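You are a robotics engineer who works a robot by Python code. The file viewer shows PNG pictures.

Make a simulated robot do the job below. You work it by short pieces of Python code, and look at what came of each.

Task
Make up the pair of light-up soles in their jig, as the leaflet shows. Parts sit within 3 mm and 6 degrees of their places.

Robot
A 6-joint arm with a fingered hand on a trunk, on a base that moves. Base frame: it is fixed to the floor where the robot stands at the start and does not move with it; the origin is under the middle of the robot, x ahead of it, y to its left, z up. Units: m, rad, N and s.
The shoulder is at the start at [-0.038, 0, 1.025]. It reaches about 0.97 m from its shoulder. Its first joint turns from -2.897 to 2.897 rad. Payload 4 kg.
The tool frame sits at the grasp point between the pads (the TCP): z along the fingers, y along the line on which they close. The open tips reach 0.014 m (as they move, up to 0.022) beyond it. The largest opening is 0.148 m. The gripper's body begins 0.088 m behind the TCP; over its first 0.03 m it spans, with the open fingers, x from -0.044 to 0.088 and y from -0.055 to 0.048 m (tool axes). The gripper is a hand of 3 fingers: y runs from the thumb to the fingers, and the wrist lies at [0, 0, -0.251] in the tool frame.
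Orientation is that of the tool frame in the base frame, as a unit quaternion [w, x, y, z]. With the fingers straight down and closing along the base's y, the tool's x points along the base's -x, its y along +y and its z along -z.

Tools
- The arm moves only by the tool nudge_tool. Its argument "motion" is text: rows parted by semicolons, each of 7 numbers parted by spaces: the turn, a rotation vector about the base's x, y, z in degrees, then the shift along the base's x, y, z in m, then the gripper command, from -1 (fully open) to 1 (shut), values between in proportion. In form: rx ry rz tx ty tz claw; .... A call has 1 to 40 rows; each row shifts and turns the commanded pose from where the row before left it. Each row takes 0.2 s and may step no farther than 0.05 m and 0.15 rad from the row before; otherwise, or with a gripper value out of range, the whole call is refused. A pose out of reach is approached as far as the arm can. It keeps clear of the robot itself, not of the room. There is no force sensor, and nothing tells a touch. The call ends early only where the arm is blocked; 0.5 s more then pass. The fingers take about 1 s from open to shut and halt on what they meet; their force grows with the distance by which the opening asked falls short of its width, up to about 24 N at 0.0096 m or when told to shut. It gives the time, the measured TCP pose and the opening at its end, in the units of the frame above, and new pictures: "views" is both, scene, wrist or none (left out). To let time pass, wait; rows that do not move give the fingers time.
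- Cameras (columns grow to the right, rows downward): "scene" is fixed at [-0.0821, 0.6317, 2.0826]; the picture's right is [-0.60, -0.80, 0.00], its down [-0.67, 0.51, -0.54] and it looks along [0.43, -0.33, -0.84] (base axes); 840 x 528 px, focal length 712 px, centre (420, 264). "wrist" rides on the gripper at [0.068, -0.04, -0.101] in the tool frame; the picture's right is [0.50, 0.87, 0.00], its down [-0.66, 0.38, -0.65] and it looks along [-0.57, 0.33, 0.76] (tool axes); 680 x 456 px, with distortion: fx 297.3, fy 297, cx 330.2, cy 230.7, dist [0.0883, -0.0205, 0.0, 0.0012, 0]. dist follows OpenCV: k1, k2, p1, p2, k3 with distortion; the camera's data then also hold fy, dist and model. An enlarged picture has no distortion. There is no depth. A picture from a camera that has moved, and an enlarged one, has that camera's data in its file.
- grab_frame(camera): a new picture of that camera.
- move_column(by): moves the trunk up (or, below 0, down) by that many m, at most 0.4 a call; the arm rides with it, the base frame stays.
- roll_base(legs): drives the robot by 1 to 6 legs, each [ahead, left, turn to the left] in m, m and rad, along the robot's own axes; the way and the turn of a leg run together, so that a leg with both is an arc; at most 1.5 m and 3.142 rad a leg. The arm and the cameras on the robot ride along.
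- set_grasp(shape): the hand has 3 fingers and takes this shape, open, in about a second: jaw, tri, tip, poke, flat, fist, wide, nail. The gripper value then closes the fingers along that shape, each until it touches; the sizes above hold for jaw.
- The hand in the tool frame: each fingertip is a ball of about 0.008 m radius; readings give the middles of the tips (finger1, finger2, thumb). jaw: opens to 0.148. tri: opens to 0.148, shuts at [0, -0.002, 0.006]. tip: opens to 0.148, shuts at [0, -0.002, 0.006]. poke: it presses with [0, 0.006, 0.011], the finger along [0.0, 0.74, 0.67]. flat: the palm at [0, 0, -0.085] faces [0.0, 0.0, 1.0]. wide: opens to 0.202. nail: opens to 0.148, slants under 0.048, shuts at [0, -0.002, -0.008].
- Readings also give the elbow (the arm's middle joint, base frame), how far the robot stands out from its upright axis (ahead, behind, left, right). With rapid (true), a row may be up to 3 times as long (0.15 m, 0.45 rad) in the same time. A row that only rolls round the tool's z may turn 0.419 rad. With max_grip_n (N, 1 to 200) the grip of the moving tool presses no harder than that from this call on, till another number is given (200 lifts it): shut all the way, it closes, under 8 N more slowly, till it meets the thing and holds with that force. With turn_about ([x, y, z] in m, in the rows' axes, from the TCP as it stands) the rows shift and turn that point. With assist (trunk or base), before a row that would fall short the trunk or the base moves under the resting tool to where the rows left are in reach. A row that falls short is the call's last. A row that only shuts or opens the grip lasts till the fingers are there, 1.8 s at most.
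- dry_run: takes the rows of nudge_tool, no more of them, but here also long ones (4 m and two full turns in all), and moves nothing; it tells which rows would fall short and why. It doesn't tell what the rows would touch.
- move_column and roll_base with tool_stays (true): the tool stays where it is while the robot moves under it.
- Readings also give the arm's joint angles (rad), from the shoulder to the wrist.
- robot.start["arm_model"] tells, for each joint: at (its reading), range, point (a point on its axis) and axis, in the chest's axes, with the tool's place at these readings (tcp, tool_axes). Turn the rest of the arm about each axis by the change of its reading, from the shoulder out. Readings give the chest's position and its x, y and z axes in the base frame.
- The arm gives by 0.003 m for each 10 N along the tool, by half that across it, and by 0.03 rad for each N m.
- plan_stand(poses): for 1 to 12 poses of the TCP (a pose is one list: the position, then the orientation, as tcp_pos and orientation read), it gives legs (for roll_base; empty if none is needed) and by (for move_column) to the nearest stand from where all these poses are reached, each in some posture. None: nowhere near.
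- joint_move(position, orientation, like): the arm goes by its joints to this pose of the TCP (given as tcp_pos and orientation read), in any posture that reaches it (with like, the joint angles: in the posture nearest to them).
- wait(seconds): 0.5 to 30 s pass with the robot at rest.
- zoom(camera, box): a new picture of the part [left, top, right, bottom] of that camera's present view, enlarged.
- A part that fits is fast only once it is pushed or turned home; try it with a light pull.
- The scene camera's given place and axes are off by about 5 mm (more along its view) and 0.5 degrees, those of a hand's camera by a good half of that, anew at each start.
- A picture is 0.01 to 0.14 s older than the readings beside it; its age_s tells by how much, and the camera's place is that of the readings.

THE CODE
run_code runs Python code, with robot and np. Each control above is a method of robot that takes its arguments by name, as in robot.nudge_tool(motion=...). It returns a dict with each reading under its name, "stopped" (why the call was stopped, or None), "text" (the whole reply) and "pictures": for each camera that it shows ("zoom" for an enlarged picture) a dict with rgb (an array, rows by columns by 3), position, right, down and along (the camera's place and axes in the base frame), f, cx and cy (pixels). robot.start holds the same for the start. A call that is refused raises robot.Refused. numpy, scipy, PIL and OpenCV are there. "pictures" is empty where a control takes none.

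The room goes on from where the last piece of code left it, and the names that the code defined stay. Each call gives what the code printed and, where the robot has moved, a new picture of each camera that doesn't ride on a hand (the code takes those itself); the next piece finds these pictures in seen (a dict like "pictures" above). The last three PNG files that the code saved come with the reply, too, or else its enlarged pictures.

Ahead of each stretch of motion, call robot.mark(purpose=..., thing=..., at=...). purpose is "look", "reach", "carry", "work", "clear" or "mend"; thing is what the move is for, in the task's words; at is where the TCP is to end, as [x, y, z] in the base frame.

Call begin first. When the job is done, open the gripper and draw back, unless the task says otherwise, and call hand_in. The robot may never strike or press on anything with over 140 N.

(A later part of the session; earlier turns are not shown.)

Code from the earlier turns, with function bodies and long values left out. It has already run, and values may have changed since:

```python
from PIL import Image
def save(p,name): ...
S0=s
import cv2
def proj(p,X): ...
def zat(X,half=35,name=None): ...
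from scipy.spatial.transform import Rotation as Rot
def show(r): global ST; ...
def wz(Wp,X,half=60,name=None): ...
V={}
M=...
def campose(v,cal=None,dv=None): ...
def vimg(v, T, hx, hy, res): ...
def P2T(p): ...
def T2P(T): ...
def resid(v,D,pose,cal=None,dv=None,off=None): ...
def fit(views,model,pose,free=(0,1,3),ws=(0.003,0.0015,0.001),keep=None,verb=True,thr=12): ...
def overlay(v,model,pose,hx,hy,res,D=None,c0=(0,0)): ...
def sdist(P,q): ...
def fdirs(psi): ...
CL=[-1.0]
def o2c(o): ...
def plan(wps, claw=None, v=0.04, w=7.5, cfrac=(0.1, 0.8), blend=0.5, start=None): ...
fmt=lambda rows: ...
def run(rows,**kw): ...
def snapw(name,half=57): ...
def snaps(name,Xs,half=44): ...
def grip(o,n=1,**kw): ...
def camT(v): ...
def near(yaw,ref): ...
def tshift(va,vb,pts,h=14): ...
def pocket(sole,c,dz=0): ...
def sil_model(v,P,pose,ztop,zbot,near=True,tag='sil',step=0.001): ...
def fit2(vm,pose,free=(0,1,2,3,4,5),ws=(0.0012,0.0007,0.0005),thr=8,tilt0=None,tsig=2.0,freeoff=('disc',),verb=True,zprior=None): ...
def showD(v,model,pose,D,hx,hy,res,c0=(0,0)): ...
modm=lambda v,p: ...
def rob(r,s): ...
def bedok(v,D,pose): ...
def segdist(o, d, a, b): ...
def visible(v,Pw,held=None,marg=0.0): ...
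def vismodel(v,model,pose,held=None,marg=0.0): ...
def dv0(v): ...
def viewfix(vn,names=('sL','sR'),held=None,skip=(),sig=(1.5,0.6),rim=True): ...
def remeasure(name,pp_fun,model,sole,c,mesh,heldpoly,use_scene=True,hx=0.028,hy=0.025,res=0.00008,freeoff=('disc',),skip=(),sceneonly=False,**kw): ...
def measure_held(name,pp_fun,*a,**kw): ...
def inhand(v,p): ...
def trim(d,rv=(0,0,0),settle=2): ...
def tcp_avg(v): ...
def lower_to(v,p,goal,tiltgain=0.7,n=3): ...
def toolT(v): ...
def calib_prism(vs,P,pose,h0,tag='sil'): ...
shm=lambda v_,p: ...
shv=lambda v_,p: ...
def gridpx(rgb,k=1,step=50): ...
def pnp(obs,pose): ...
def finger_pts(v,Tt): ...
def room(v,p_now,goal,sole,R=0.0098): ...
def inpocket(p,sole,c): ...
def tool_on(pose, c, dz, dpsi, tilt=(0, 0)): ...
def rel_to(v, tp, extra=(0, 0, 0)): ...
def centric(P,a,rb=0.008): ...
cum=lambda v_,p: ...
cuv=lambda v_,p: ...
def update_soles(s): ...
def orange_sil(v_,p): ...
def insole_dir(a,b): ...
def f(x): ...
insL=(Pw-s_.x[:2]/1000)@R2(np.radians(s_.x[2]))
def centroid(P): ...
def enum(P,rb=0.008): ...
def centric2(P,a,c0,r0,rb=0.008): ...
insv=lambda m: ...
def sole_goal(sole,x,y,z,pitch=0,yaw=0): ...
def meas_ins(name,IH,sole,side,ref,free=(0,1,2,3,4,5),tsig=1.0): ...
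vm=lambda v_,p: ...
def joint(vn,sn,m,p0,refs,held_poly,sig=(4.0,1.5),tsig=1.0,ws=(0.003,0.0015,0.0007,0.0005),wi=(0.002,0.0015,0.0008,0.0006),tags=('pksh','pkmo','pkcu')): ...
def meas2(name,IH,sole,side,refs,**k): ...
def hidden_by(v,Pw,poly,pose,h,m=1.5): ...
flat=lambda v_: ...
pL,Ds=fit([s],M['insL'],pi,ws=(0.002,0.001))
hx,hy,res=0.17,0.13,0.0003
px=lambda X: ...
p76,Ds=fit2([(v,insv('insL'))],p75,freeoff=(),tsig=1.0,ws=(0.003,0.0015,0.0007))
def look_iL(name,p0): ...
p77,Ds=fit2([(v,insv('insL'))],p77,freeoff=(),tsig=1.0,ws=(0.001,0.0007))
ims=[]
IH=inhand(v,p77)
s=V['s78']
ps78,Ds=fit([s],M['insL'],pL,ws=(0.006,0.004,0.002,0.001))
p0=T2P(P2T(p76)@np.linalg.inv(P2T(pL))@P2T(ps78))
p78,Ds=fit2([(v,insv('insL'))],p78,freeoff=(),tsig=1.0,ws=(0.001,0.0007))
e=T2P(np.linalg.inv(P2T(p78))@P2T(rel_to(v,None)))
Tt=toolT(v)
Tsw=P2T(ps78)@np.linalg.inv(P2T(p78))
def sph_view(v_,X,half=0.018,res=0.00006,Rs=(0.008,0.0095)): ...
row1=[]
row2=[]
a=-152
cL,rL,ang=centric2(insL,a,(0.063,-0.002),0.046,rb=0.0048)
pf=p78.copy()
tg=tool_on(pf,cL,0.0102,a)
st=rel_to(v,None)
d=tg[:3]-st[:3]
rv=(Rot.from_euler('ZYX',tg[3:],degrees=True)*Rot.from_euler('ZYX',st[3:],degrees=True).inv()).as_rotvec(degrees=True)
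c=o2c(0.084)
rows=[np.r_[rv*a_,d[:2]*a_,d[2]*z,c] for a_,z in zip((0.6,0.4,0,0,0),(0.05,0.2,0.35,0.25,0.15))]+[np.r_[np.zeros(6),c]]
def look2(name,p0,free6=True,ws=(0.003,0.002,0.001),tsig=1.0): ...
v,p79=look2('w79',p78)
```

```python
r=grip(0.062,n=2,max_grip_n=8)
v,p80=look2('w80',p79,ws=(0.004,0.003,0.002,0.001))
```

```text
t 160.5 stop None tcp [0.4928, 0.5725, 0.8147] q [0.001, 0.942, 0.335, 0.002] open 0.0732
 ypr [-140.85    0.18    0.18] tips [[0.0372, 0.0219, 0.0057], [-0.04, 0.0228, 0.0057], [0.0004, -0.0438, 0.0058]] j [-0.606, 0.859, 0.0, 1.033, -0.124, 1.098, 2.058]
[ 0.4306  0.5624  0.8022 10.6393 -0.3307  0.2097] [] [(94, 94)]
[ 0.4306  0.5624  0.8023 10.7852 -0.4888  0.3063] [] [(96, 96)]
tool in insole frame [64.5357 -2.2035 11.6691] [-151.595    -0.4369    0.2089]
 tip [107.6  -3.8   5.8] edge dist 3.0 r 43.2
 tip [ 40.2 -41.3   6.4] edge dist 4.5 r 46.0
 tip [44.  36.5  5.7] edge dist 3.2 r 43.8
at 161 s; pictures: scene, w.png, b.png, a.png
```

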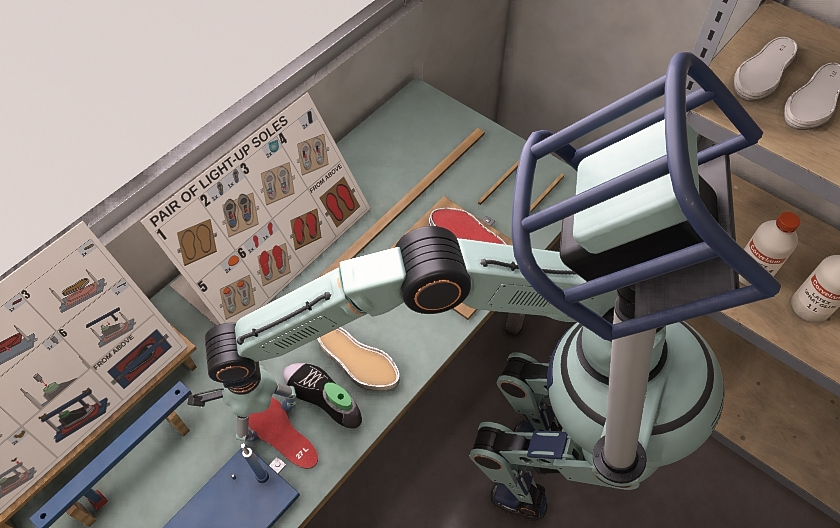

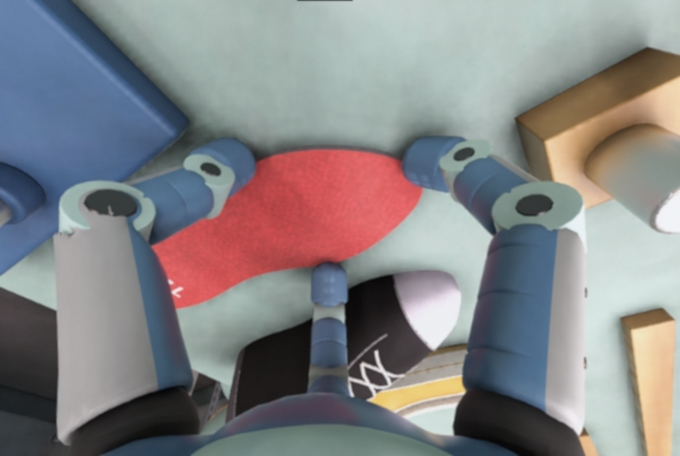

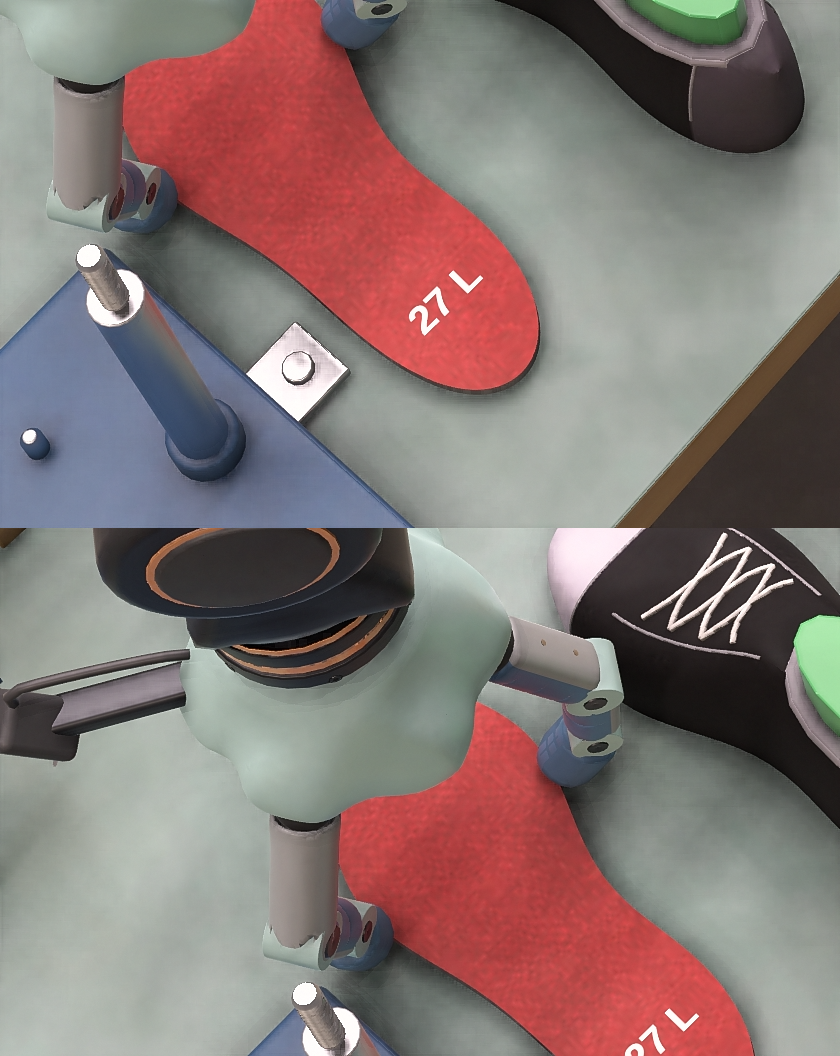

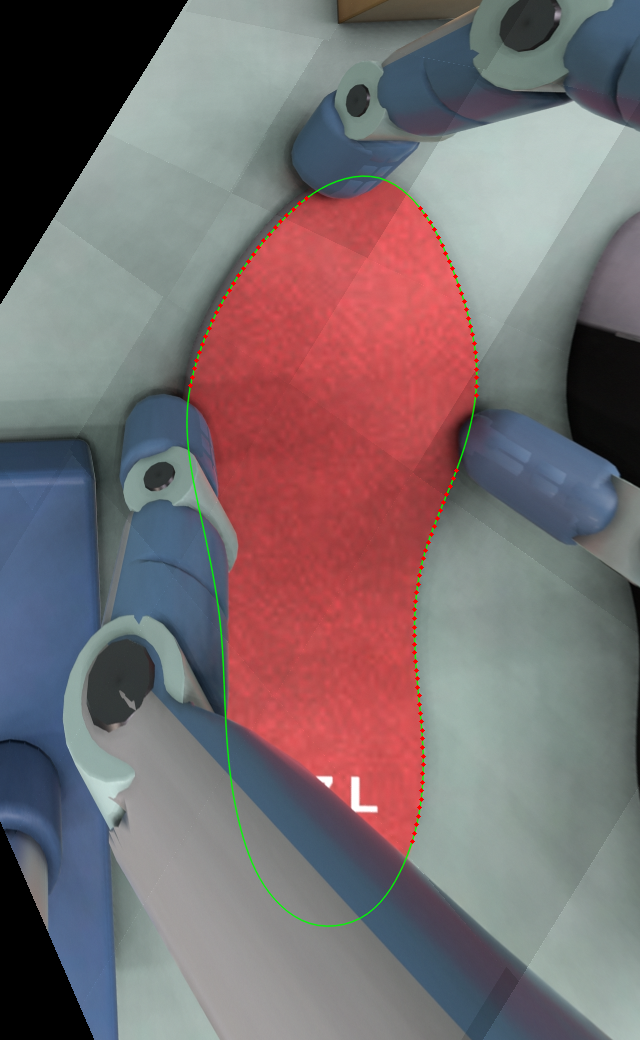

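```python
robot.mark(purpose='carry',thing='left insole',at=[float(x) for x in pocket('sL',(0.064,-0.002),0.025)[:3]])
IH=inhand(v,p80);c=CL[0]
r=run([np.r_[0,0,0,0,0,z,c] for z in (0.002,0.004,0.005,0.003)])
v=snapw('w81');v['dv']=dv0(v);save(v['full'],'w.png');pp=IH(v)
s=snaps('s81',[(P2T(pL)@np.r_[x,0,0.01,1])[:3] for x in (-0.04,0.06)],44);Image.fromarray(np.vstack([t['rgb'] for t in s['tiles']])).save('b.png')
```

```text
t 161.8 stop None tcp [0.4933, 0.5735, 0.8258] q [0.0, 0.942, 0.335, 0.003] open 0.0665
 ypr [-140.85    0.32    0.12] tips [[0.0348, 0.0193, 0.0056], [-0.0368, 0.0208, 0.0056], [0.0001, -0.0417, 0.0055]] j [-0.607, 0.84, 0.0, 1.035, -0.124, 1.112, 2.058]
at 162 s; pictures: scene, w.png, b.png
```

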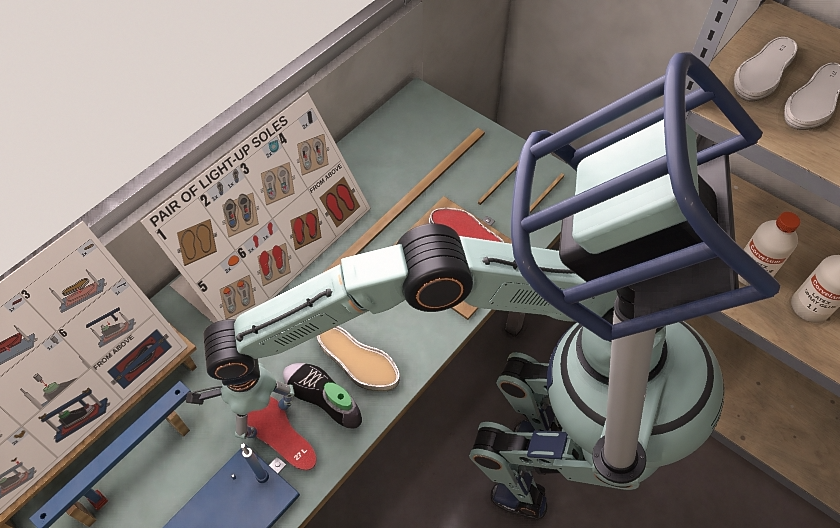

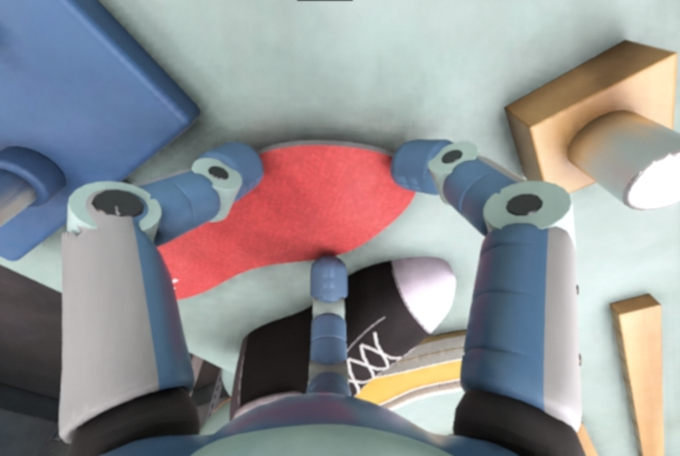

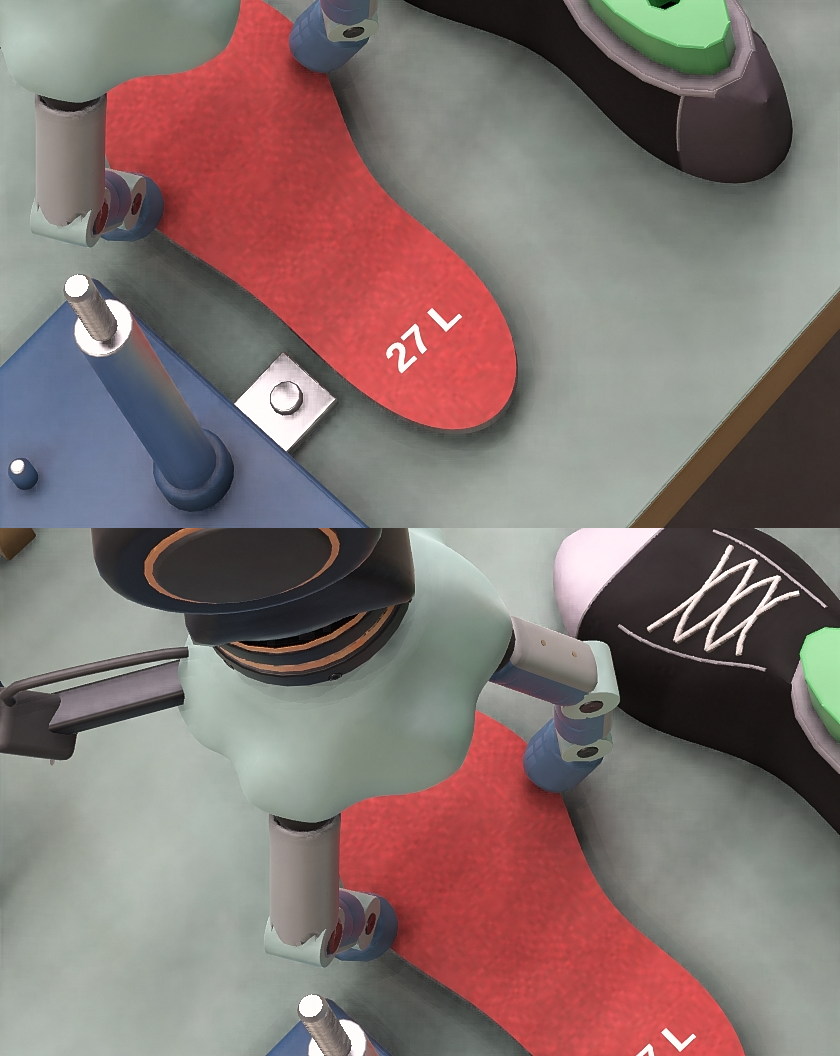

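```python
v=snapw('w82');v['dv']=dv0(v);save(v['full'],'w.png')
s=snaps('s82',[(P2T(pL)@np.r_[x,0,0.0,1])[:3] for x in (-0.04,0.06)],44);Image.fromarray(np.vstack([t['rgb'] for t in s['tiles']])).save('b.png')
ps82,Ds=fit([s],M['insL'],ps78,ws=(0.007,0.005,0.003,0.002,0.001));print('scene moved',(np.linalg.inv(P2T(pL))@P2T(ps82))[:3,3]*1000,ps82[3]-pL[3])
p0=T2P(P2T(p76)@np.linalg.inv(P2T(pL))@P2T(ps82))
p82,Ds=fit2([(v,insv('insL'))],p0,free=(0,1,3),freeoff=(),ws=(0.003,0.002,0.001))
p82,Ds=fit2([(v,insv('insL'))],p82,freeoff=(),tsig=3.0,ws=(0.002,0.001,0.0007))
e=T2P(np.linalg.inv(P2T(p82))@P2T(rel_to(v,None)));print('tool in insole frame',e[:3]*1000,e[3:])
Image.fromarray(showD(v,M['insL'],p82,Ds[0][1],0.13,0.08,0.00025,c0=(0.02,0))).save('a.png')
```

```text
[0.4309 0.5627 0.8035 8.8708 0.     0.    ] [(147, 140, 0.07)]
scene moved [1.8719 4.4184 0.    ] -5.998454420292255
[ 0.4274  0.5647  0.8025  8.8828 -0.0075 -0.0306] [] [(39, 32)]
[0.4279 0.5676 0.8069 7.7971 0.7044 1.7211] [] [(41, 35)]
tool in insole frame [65.3594 -2.7136 20.2678] [-148.6388   -0.0559    1.9026]
at 162 s; pictures: w.png, b.png, a.png
```

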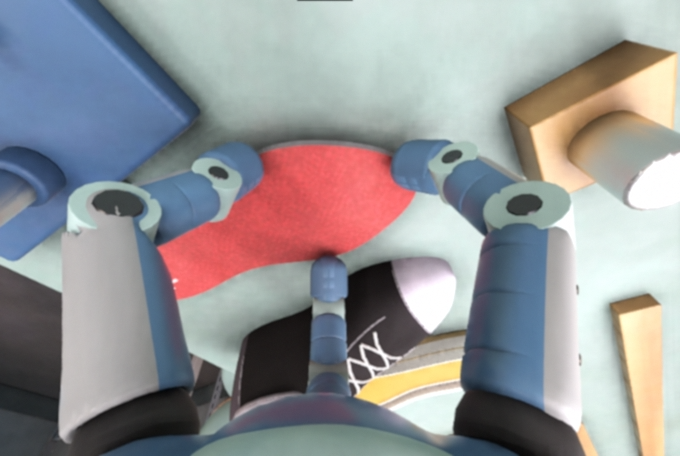

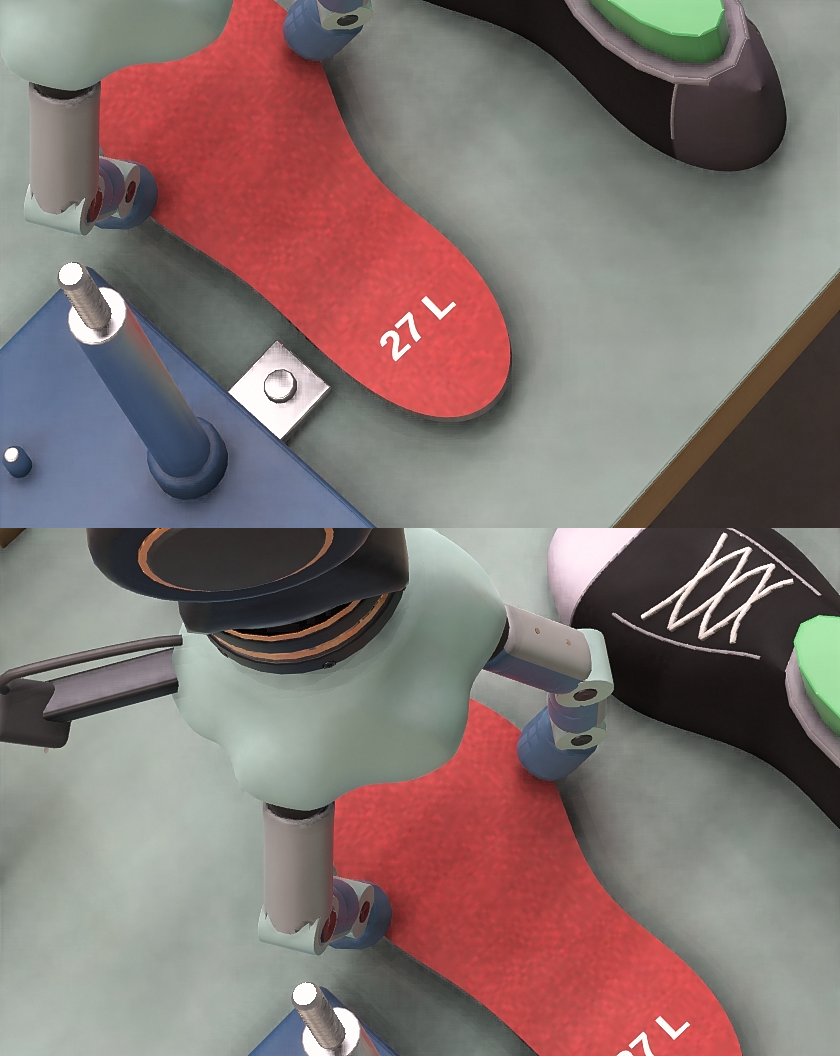

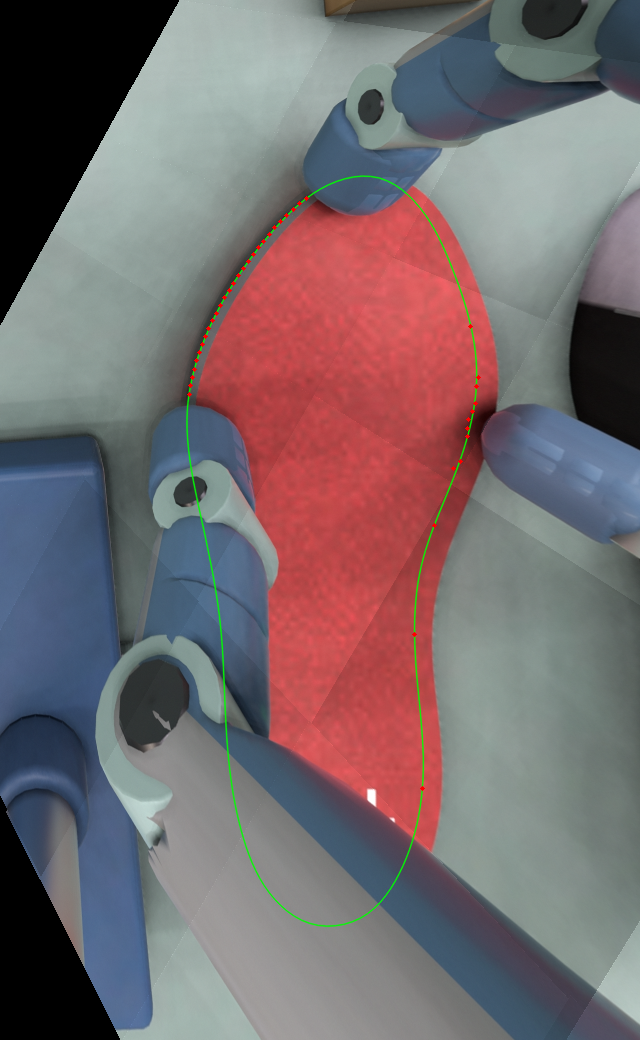

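```python
from scipy.optimize import minimize
def redmask(rgb):
    a=rgb.astype(np.float32);return np.clip(((a[...,0]-np.maximum(a[...,1],a[...,2]))/(a[...,0]+10)-0.2)/0.15,0,1)
Tws=P2T(p76)@np.linalg.inv(P2T(pL))   # scene frame -> wrist frame near here
best=[]
spos,_=campose(s)
for dz in (0,0.003,0.005,0.007,0.009,0.011):
    q=ps82.copy();ray=(spos-q[:3]);q[:3]+=ray*dz/ray[2]
    p0=T2P(Tws@P2T(q))
    try:
        p_,Ds=fit2([(v,insv('insL'))],p0,free=(0,1,3),freeoff=(),ws=(0.002,0.001),verb=False)
        p_,Ds=fit2([(v,insv('insL'))],p_,freeoff=(),tsig=3.0,ws=(0.002,0.001,0.0007),verb=False)
        n=int((abs(resid(v,Ds[0][1],p_))<0.0002).sum());print(dz,p_,len(Ds[0][1]['xy']),n);best.append((n,p_,Ds))
    except Exception as ex: print(dz,ex)
n,p82,Ds=max(best,key=lambda b:b[0])
e=T2P(np.linalg.inv(P2T(p82))@P2T(rel_to(v,None)));print('tool in insole frame',e[:3]*1000,e[3:])
Tt=toolT(v)
for tip in ST['fingertips']:
    Y=(np.linalg.inv(P2T(p82))@Tt@np.r_[tip,1])[:3];print(' tip',(Y*1000).round(1),'edge dist',round(sdist(insL,Y[:2])[0]*1000,1),'r',round(np.hypot(*tip[:2])*1000,1))
Image.fromarray(np.hstack([showD(v,M['insL'],p82,Ds[0][1],0.13,0.08,0.00025,c0=(0.02,0)),overlay(s,M['insL'],T2P(np.linalg.inv(Tws)@P2T(p82)),0.13,0.08,0.00025,c0=(0.02,0))])).save('a.png')
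```

```text
0 [0.4282 0.5687 0.8082 7.1044 1.2517 2.5122] 40 37
0.003 [ 0.4291  0.5658  0.8076  8.6077  0.3726 -3.2073] 76 70
0.005 [ 0.4278  0.566   0.81    9.2004 -0.8659  0.459 ] 92 92
0.007 [ 0.4278  0.566   0.81    9.1988 -0.8639  0.4599] 92 92
0.009 [ 0.4278  0.5661  0.8101  9.2723 -0.9529  0.5325] 91 91
0.011 [ 0.4278  0.5661  0.8101  9.2703 -0.9502  0.5309] 91 91
tool in insole frame [66.108  -3.2914 15.2609] [-150.059    -0.7412    0.0319]
 tip [105.8  -2.7   9.2] edge dist 1.7 r 39.8
 tip [ 44.5 -39.7  10.1] edge dist 1.9 r 42.3
 tip [45.3 32.9  9.7] edge dist -0.4 r 41.7
at 162 s; pictures: a.png
```

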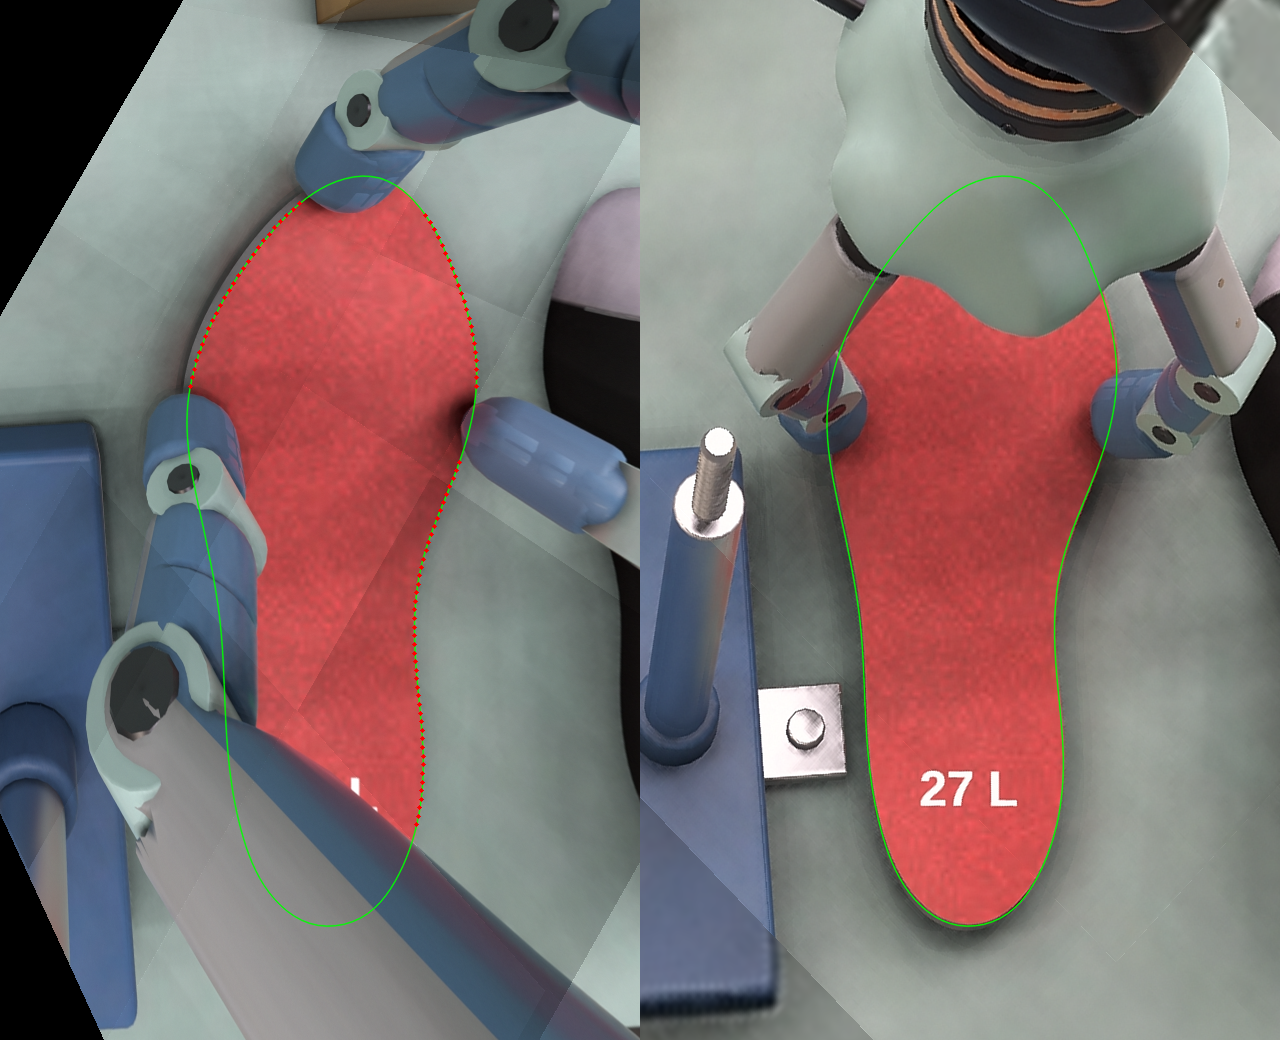

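```python
Tp=P2T(pL)
Xs=[(Tp@np.r_[x,y,0,1])[:3] for x in (-0.13,-0.02,0.1) for y in(-0.09,0.0,0.09)]
s=snaps('s83',Xs,44)
hx,hy,res=0.2,0.15,0.0004
ims=[]
for z in (0.799,0.927):
    T=P2T([pL[0],pL[1],z,pL[3]]);im=vimg(s,T,hx,hy,res)
    for g in np.arange(-0.2,0.21,0.05):
        i=int((hx-g)/res);cv2.line(im,(0,i),(im.shape[1],i),(255,255,0),1);cv2.putText(im,'%.2f'%g,(2,i-3),0,0.45,(255,255,255),1)
    for g in np.arange(-0.15,0.16,0.05):
        j=int((hy-g)/res);cv2.line(im,(j,0),(j,im.shape[0]),(255,255,0),1);cv2.putText(im,'%.2f'%g,(j+2,14),0,0.45,(255,255,255),1)
    ims.append(im)
Image.fromarray(np.hstack(ims)).save('a.png')
print('tool in plate frame',T2P(np.linalg.inv(P2T(p76))@P2T(rel_to(v,None))),'insole',T2P(np.linalg.inv(P2T(p76))@P2T(p82)))
print('cam',(np.linalg.inv(P2T(p76))@camT(v))[:3,3])
```

```text
Traceback (most recent call last):
  File "code137", line 3, in <module>
    s=snaps('s83',Xs,44)
  File "code23", line 43, in snaps
    full=robot.grab_frame(camera='scene')['pictures']['scene'];V[name]=dict(full=full,tiles=[zat(X,half) for X in Xs]);return V[name]
                                                                                             ~~~^^^^^^^^
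  File "code8", line 4, in zat
    p=robot.zoom(camera='scene',box=[int(u-half*1.591),int(v-half),int(u+half*1.591),int(v+half)])['pictures']['zoom']
      ~~~~~~~~~~^^^^^^^^^^^^^^^^^^^^^^^^^^^^^^^^^^^^^^^^^^^^^^^^^^^^^^^^^^^^^^^^^^^^^^^^^^^^^^^^^^
Refused: 559 is not a number from 0 to 528
at 162 s; pictures: 2546_zoom.png, 2547_zoom.png
```

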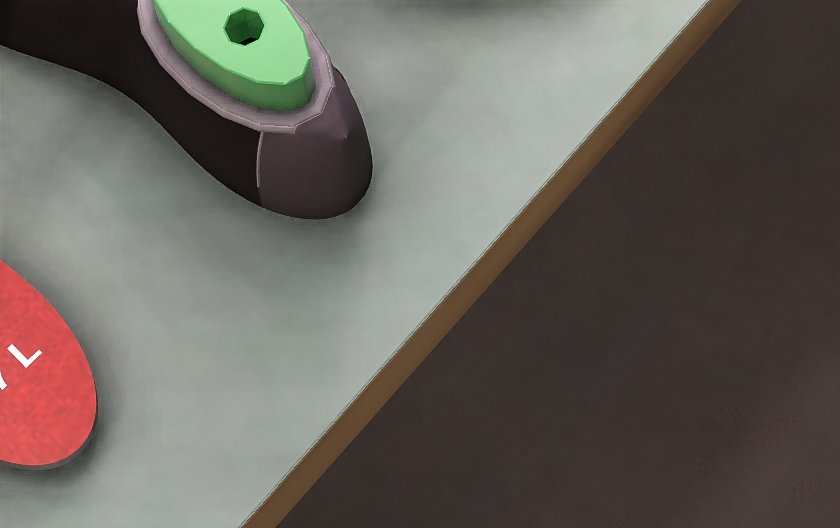

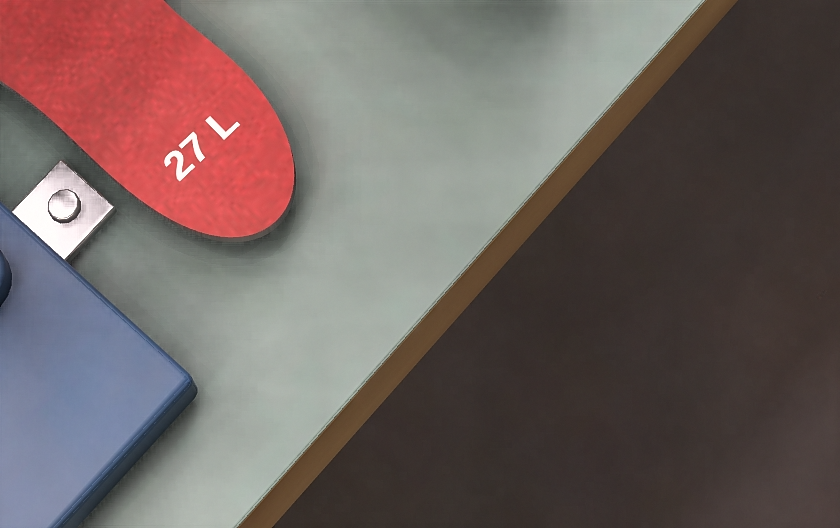

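```python
def zat(X,half=35,name=None):
    u,v=proj(S0,X)[0];hw=half*1.591
    u=min(max(u,hw+0.5),840-hw-0.5);v=min(max(v,half+0.5),528-half-0.5)
    p=robot.zoom(camera='scene',box=[int(u-hw),int(v-half),int(u+hw),int(v+half)])['pictures']['zoom']
    if name: save(p,name)
    return p
v=V['w82']
s=snaps('s83',Xs+[camT(v)[:3,3]],44)
hx,hy,res=0.2,0.15,0.0004
ims=[]
for z in (0.799,0.927):
    T=P2T([pL[0],pL[1],z,pL[3]]);im=vimg(s,T,hx,hy,res)
    for g in np.arange(-0.2,0.21,0.05):
        i=int((hx-g)/res);cv2.line(im,(0,i),(im.shape[1],i),(255,255,0),1);cv2.putText(im,'%.2f'%g,(2,i-3),0,0.45,(255,255,255),1)
    for g in np.arange(-0.15,0.16,0.05):
        j=int((hy-g)/res);cv2.line(im,(j,0),(j,im.shape[0]),(255,255,0),1);cv2.putText(im,'%.2f'%g,(j+2,14),0,0.45,(255,255,255),1)
    ims.append(im)
Image.fromarray(np.hstack(ims)).save('a.png')
print('tool in plate frame',T2P(np.linalg.inv(P2T(p76))@P2T(rel_to(v,None))),'insole',T2P(np.linalg.inv(P2T(p76))@P2T(p82)))
print('cam',(np.linalg.inv(P2T(p76))@camT(v))[:3,3])
```

```text
tool in plate frame [   0.0645   -0.0039    0.0237 -155.6821    0.2471    0.0362] insole [-0.0007  0.0059  0.0075 -5.6268 -0.8586  0.4896]
cam [0.1129 0.0637 0.1276]
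at 162 s; pictures: a.png
```

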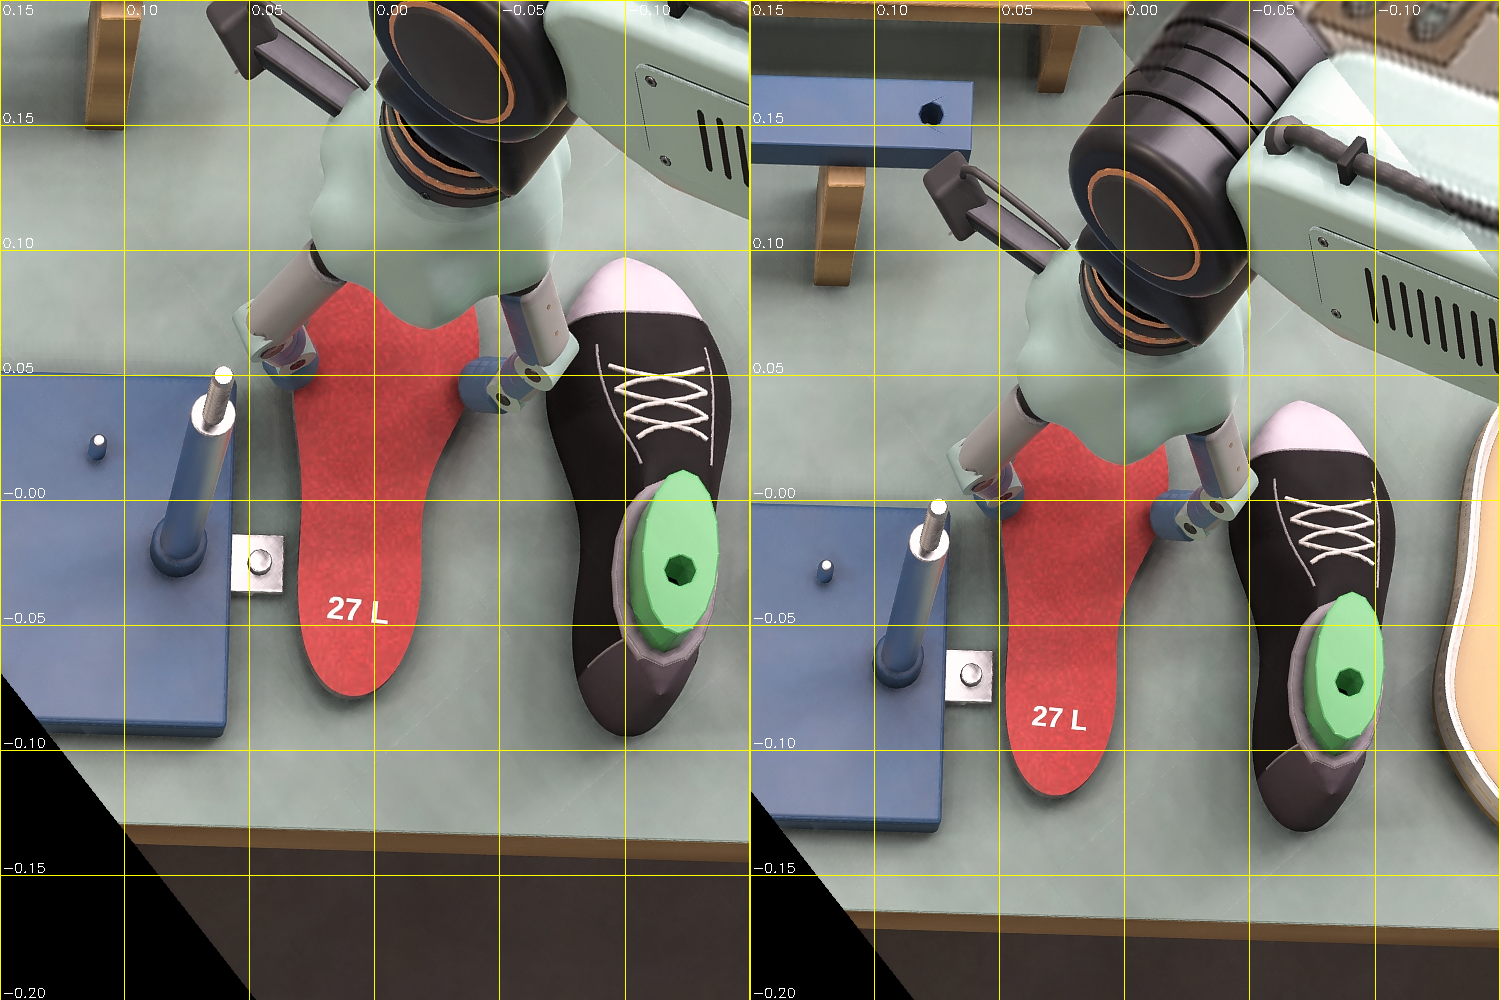

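```python
Tq=P2T([p76[0],p76[1],0,p76[3]])
IH=inhand(v,p82)
d=Tq[:3,:3]@np.array([-0.1195,-0.018,0]);st=rel_to(v,None)
end=st[:3]+d+[0,0,-0.0085]
robot.mark(purpose='mend',thing='left insole',at=[float(x) for x in end])
c=CL[0]
w_=np.array([0.3,0.65,1,1,1,1,1,1,0.7,0.35]);w_/=w_.sum()
rows=[np.r_[0,0,0,d[0]*a_,d[1]*a_,0,c] for a_ in w_]
rows[-2][5]=-0.001;rows[-1][5]=-0.002
rows+=[np.r_[0,0,0,0,0,z,c] for z in(-0.0035,-0.002)]
print(robot.dry_run(motion=fmt(rows))['text'].split('\n')[0])
r=run(rows)
v=snapw('w84');v['dv']=dv0(v);save(v['full'],'w.png');pp=IH(v);print(pp)
s=snaps('s84',[(P2T(pp)@np.r_[x,0,0.0,1])[:3] for x in (-0.04,0.06)],44);Image.fromarray(np.vstack([t['rgb'] for t in s['tiles']])).save('b.png')
```

```text
every row is in reach
t 164.4 stop None tcp [0.3798, 0.5246, 0.8197] q [0.001, 0.942, 0.335, 0.002] open 0.0663
 ypr [-140.85    0.18    0.18] tips [[0.0351, 0.0187, 0.0044], [-0.0368, 0.0208, 0.0056], [0.0005, -0.0403, 0.0045]] j [-0.747, 0.63, 0.0, 1.515, -0.173, 0.864, 2.255]
[ 0.3156  0.5168  0.8027  9.24   -0.8273  0.3154]
at 164 s; pictures: scene, w.png, b.png
```

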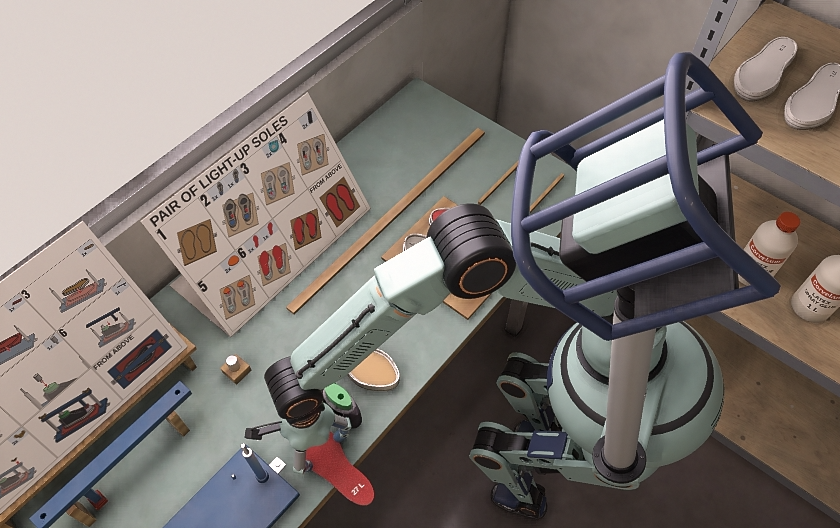

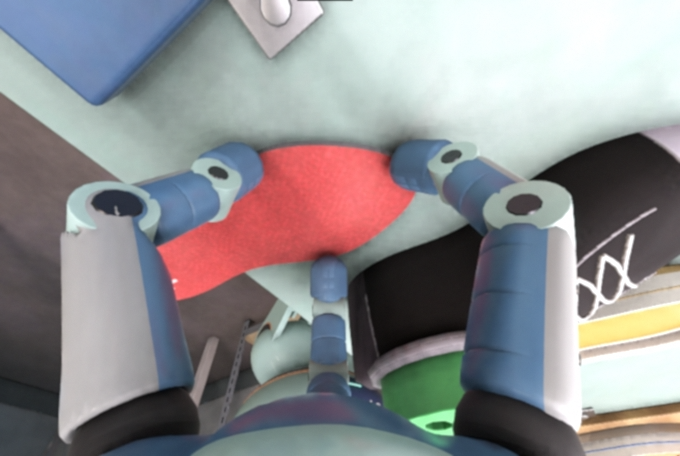

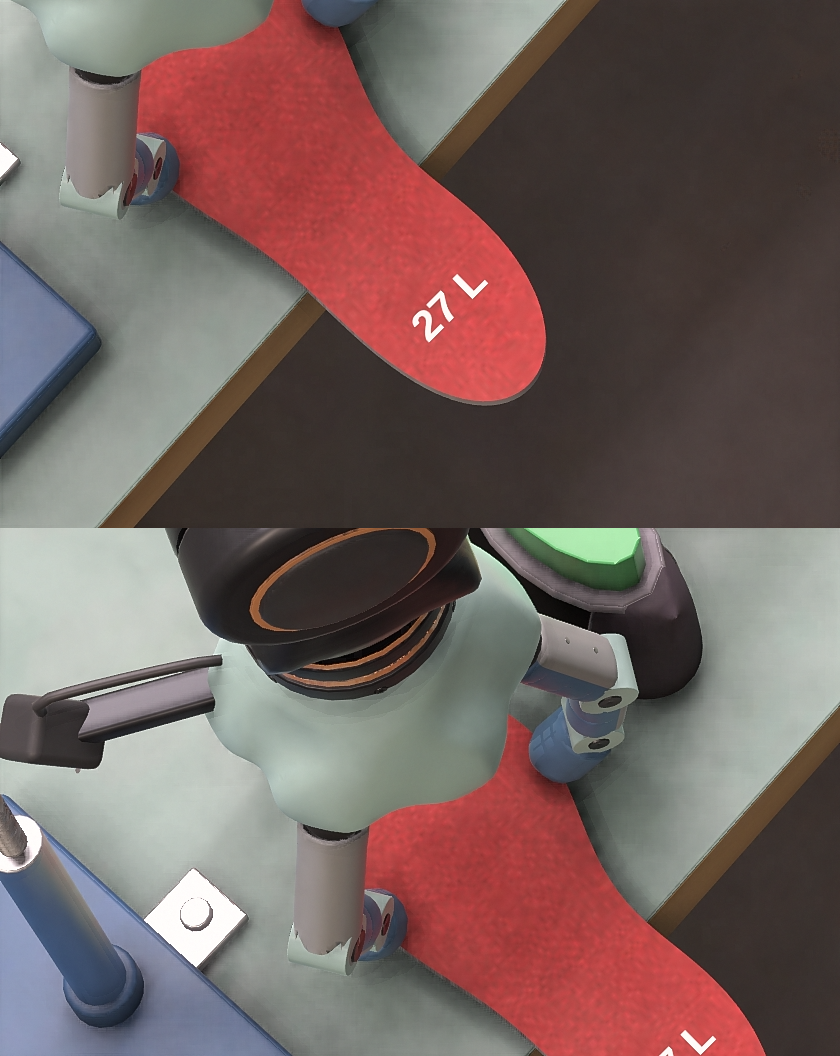

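```python
ps84,Ds=fit([s],M['insL'],[pp[0]+0.0005,pp[1]-0.0025,0.8035,pp[3]],ws=(0.004,0.002,0.001))
p84,Dw=fit2([(v,insv('insL'))],pp,freeoff=(),tsig=2.0,ws=(0.002,0.001,0.0007))
e=T2P(np.linalg.inv(P2T(p84))@P2T(rel_to(v,None)));print('tool in insole frame',e[:3]*1000,e[3:])
a2=-90;c2,r2,ang=centric2(insL,a2,(-0.052,0),0.0375);print(c2,r2,ang)
for a_ in(-96,-93,-87,-84): print(a_,centric2(insL,a_,(-0.052,0),0.0375))
s['tiles']+=[zat((P2T(ps84)@np.r_[-0.02,y,0,1])[:3],44) for y in(-0.05,0.05)]
hx,hy,res=0.13,0.10,0.00025
T=P2T([ps84[0],ps84[1],0.799,ps84[3]]);im=vimg(s,T,hx,hy,res)
px=lambda X:(int((hy-X[1])/res),int((hx-X[0])/res))
for dd in fdirs(a2):
    cv2.circle(im,px(c2+dd*(0.043+0.0025)),int(0.0102/res),(255,255,0),1);cv2.circle(im,px(c2+dd*0.037),int(0.0102/res),(0,255,0),1)
cv2.circle(im,px((0.0175,0)),4,(0,0,255),-1)
cv2.polylines(im,[np.array([px(q) for q in insL])],True,(0,255,0),1)
Image.fromarray(im).save('a.png')
```

```text
[0.3169 0.5148 0.8035 8.8447 0.     0.    ] [(146, 131, 0.08)]
[ 0.3154  0.5168  0.8029  9.385  -0.937   0.3611] [] [(90, 90)]
tool in insole frame [66.3394 -3.4886 14.9524] [-150.2045   -0.8595    0.0193]
[-0.052  -0.0011] 0.037486908389401365 [34, -26, -5]
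-96 (array([-0.0508,  0.001 ]), np.float64(0.03791646190220284), [39, -21, -11])
-93 (array([-0.0516, -0.0001]), np.float64(0.03765867726897495), [36, -24, -8])
-87 (array([-0.0521, -0.0021]), np.float64(0.03740370456171909), [31, -28, -1])
-84 (array([-0.0518, -0.003 ]), np.float64(0.03740444878887672), [28, -31, 4])
at 164 s; pictures: a.png
```

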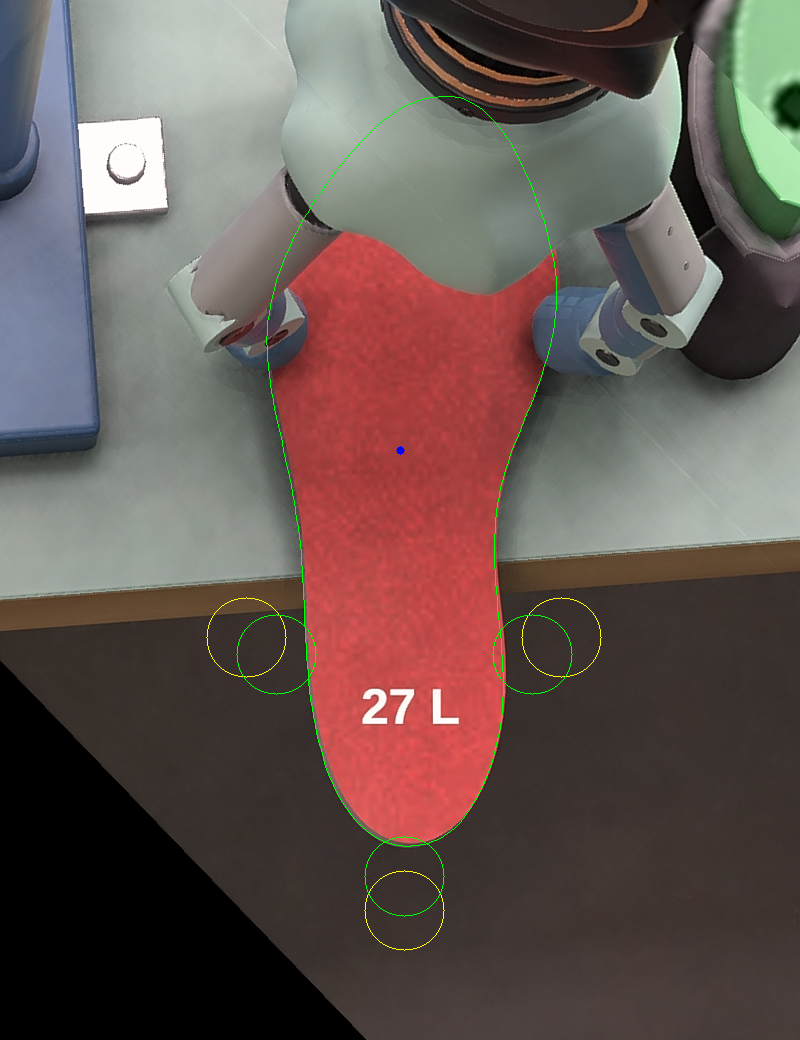

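```python
a2=-88;c2,r2,ang=centric2(insL,a2,(-0.052,0),0.0375)
pf=p84.copy();pf[2]=0.8027;pf[4:]=0
tg=tool_on(pf,c2,0.0035,a2);th=tool_on(pf,c2,0.028,a2)
st=rel_to(v,None);st[2]-=0.0008
robot.mark(purpose='mend',thing='left insole',at=[float(x) for x in tg[:3]])
c=o2c(0.080)
rows=[np.r_[0,0,0,0,0,0.0005,c],np.r_[0,0,0,0,0,0.002,c],np.r_[0,0,0,0,0,0.005,c]]
st2=st+[0,0,0.0075,0,0,0]
W=lambda dx,dy,z,yaw:tuple((st[:2]+Tq[:2,:2]@np.array([dx,dy])))+(z,yaw)
CL[0]=c
rows2,end=plan([W(-0.008,-0.007,0.836,st[3]),W(-0.055,-0.009,0.836,st[3]),(th[0],th[1],0.836,th[3]),(th[0],th[1],th[2],th[3])],claw=o2c(0.070),v=0.025,cfrac=(0.4,0.7),start=st2)
rows+=rows2
print(len(rows),robot.dry_run(motion=fmt(rows))['text'].split('\n')[0])
r=run(rows);print(end)
v,p85=look2('w85',pf,ws=(0.005,0.003,0.002,0.001))
```

```text
16 every row is in reach
t 168.6 stop None tcp [0.2657, 0.5078, 0.8303] q [0.003, 0.635, 0.773, 0.002] open 0.0711
 ypr [-78.8   -0.12   0.4 ] tips [[0.0375, 0.0218, 0.0057], [-0.0368, 0.0208, 0.0056], [-0.0007, -0.0431, 0.0056]] j [-0.953, 0.546, 0.0, 1.696, -0.222, 0.801, 1.422]
[  0.2643   0.5066   0.8307 -78.615    0.       0.    ]
[0.3162 0.5186 0.8027 8.6018 0.     0.    ] [] [(116, 111)]
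[ 0.3162  0.5185  0.8027  8.5755 -0.0382  0.2054] [] [(116, 112)]
tool in insole frame [-51.5585  -2.2153  27.4428] [-87.4566  -0.2706   0.302 ]
 tip [-31.4  36.2  21.7] edge dist 12.7 r 43.4
 tip [-29.1 -38.1  22.1] edge dist 12.9 r 42.3
 tip [-94.6  -4.9  21.6] edge dist 13.2 r 43.1
at 169 s; pictures: scene, w.png, b.png, a.png
```

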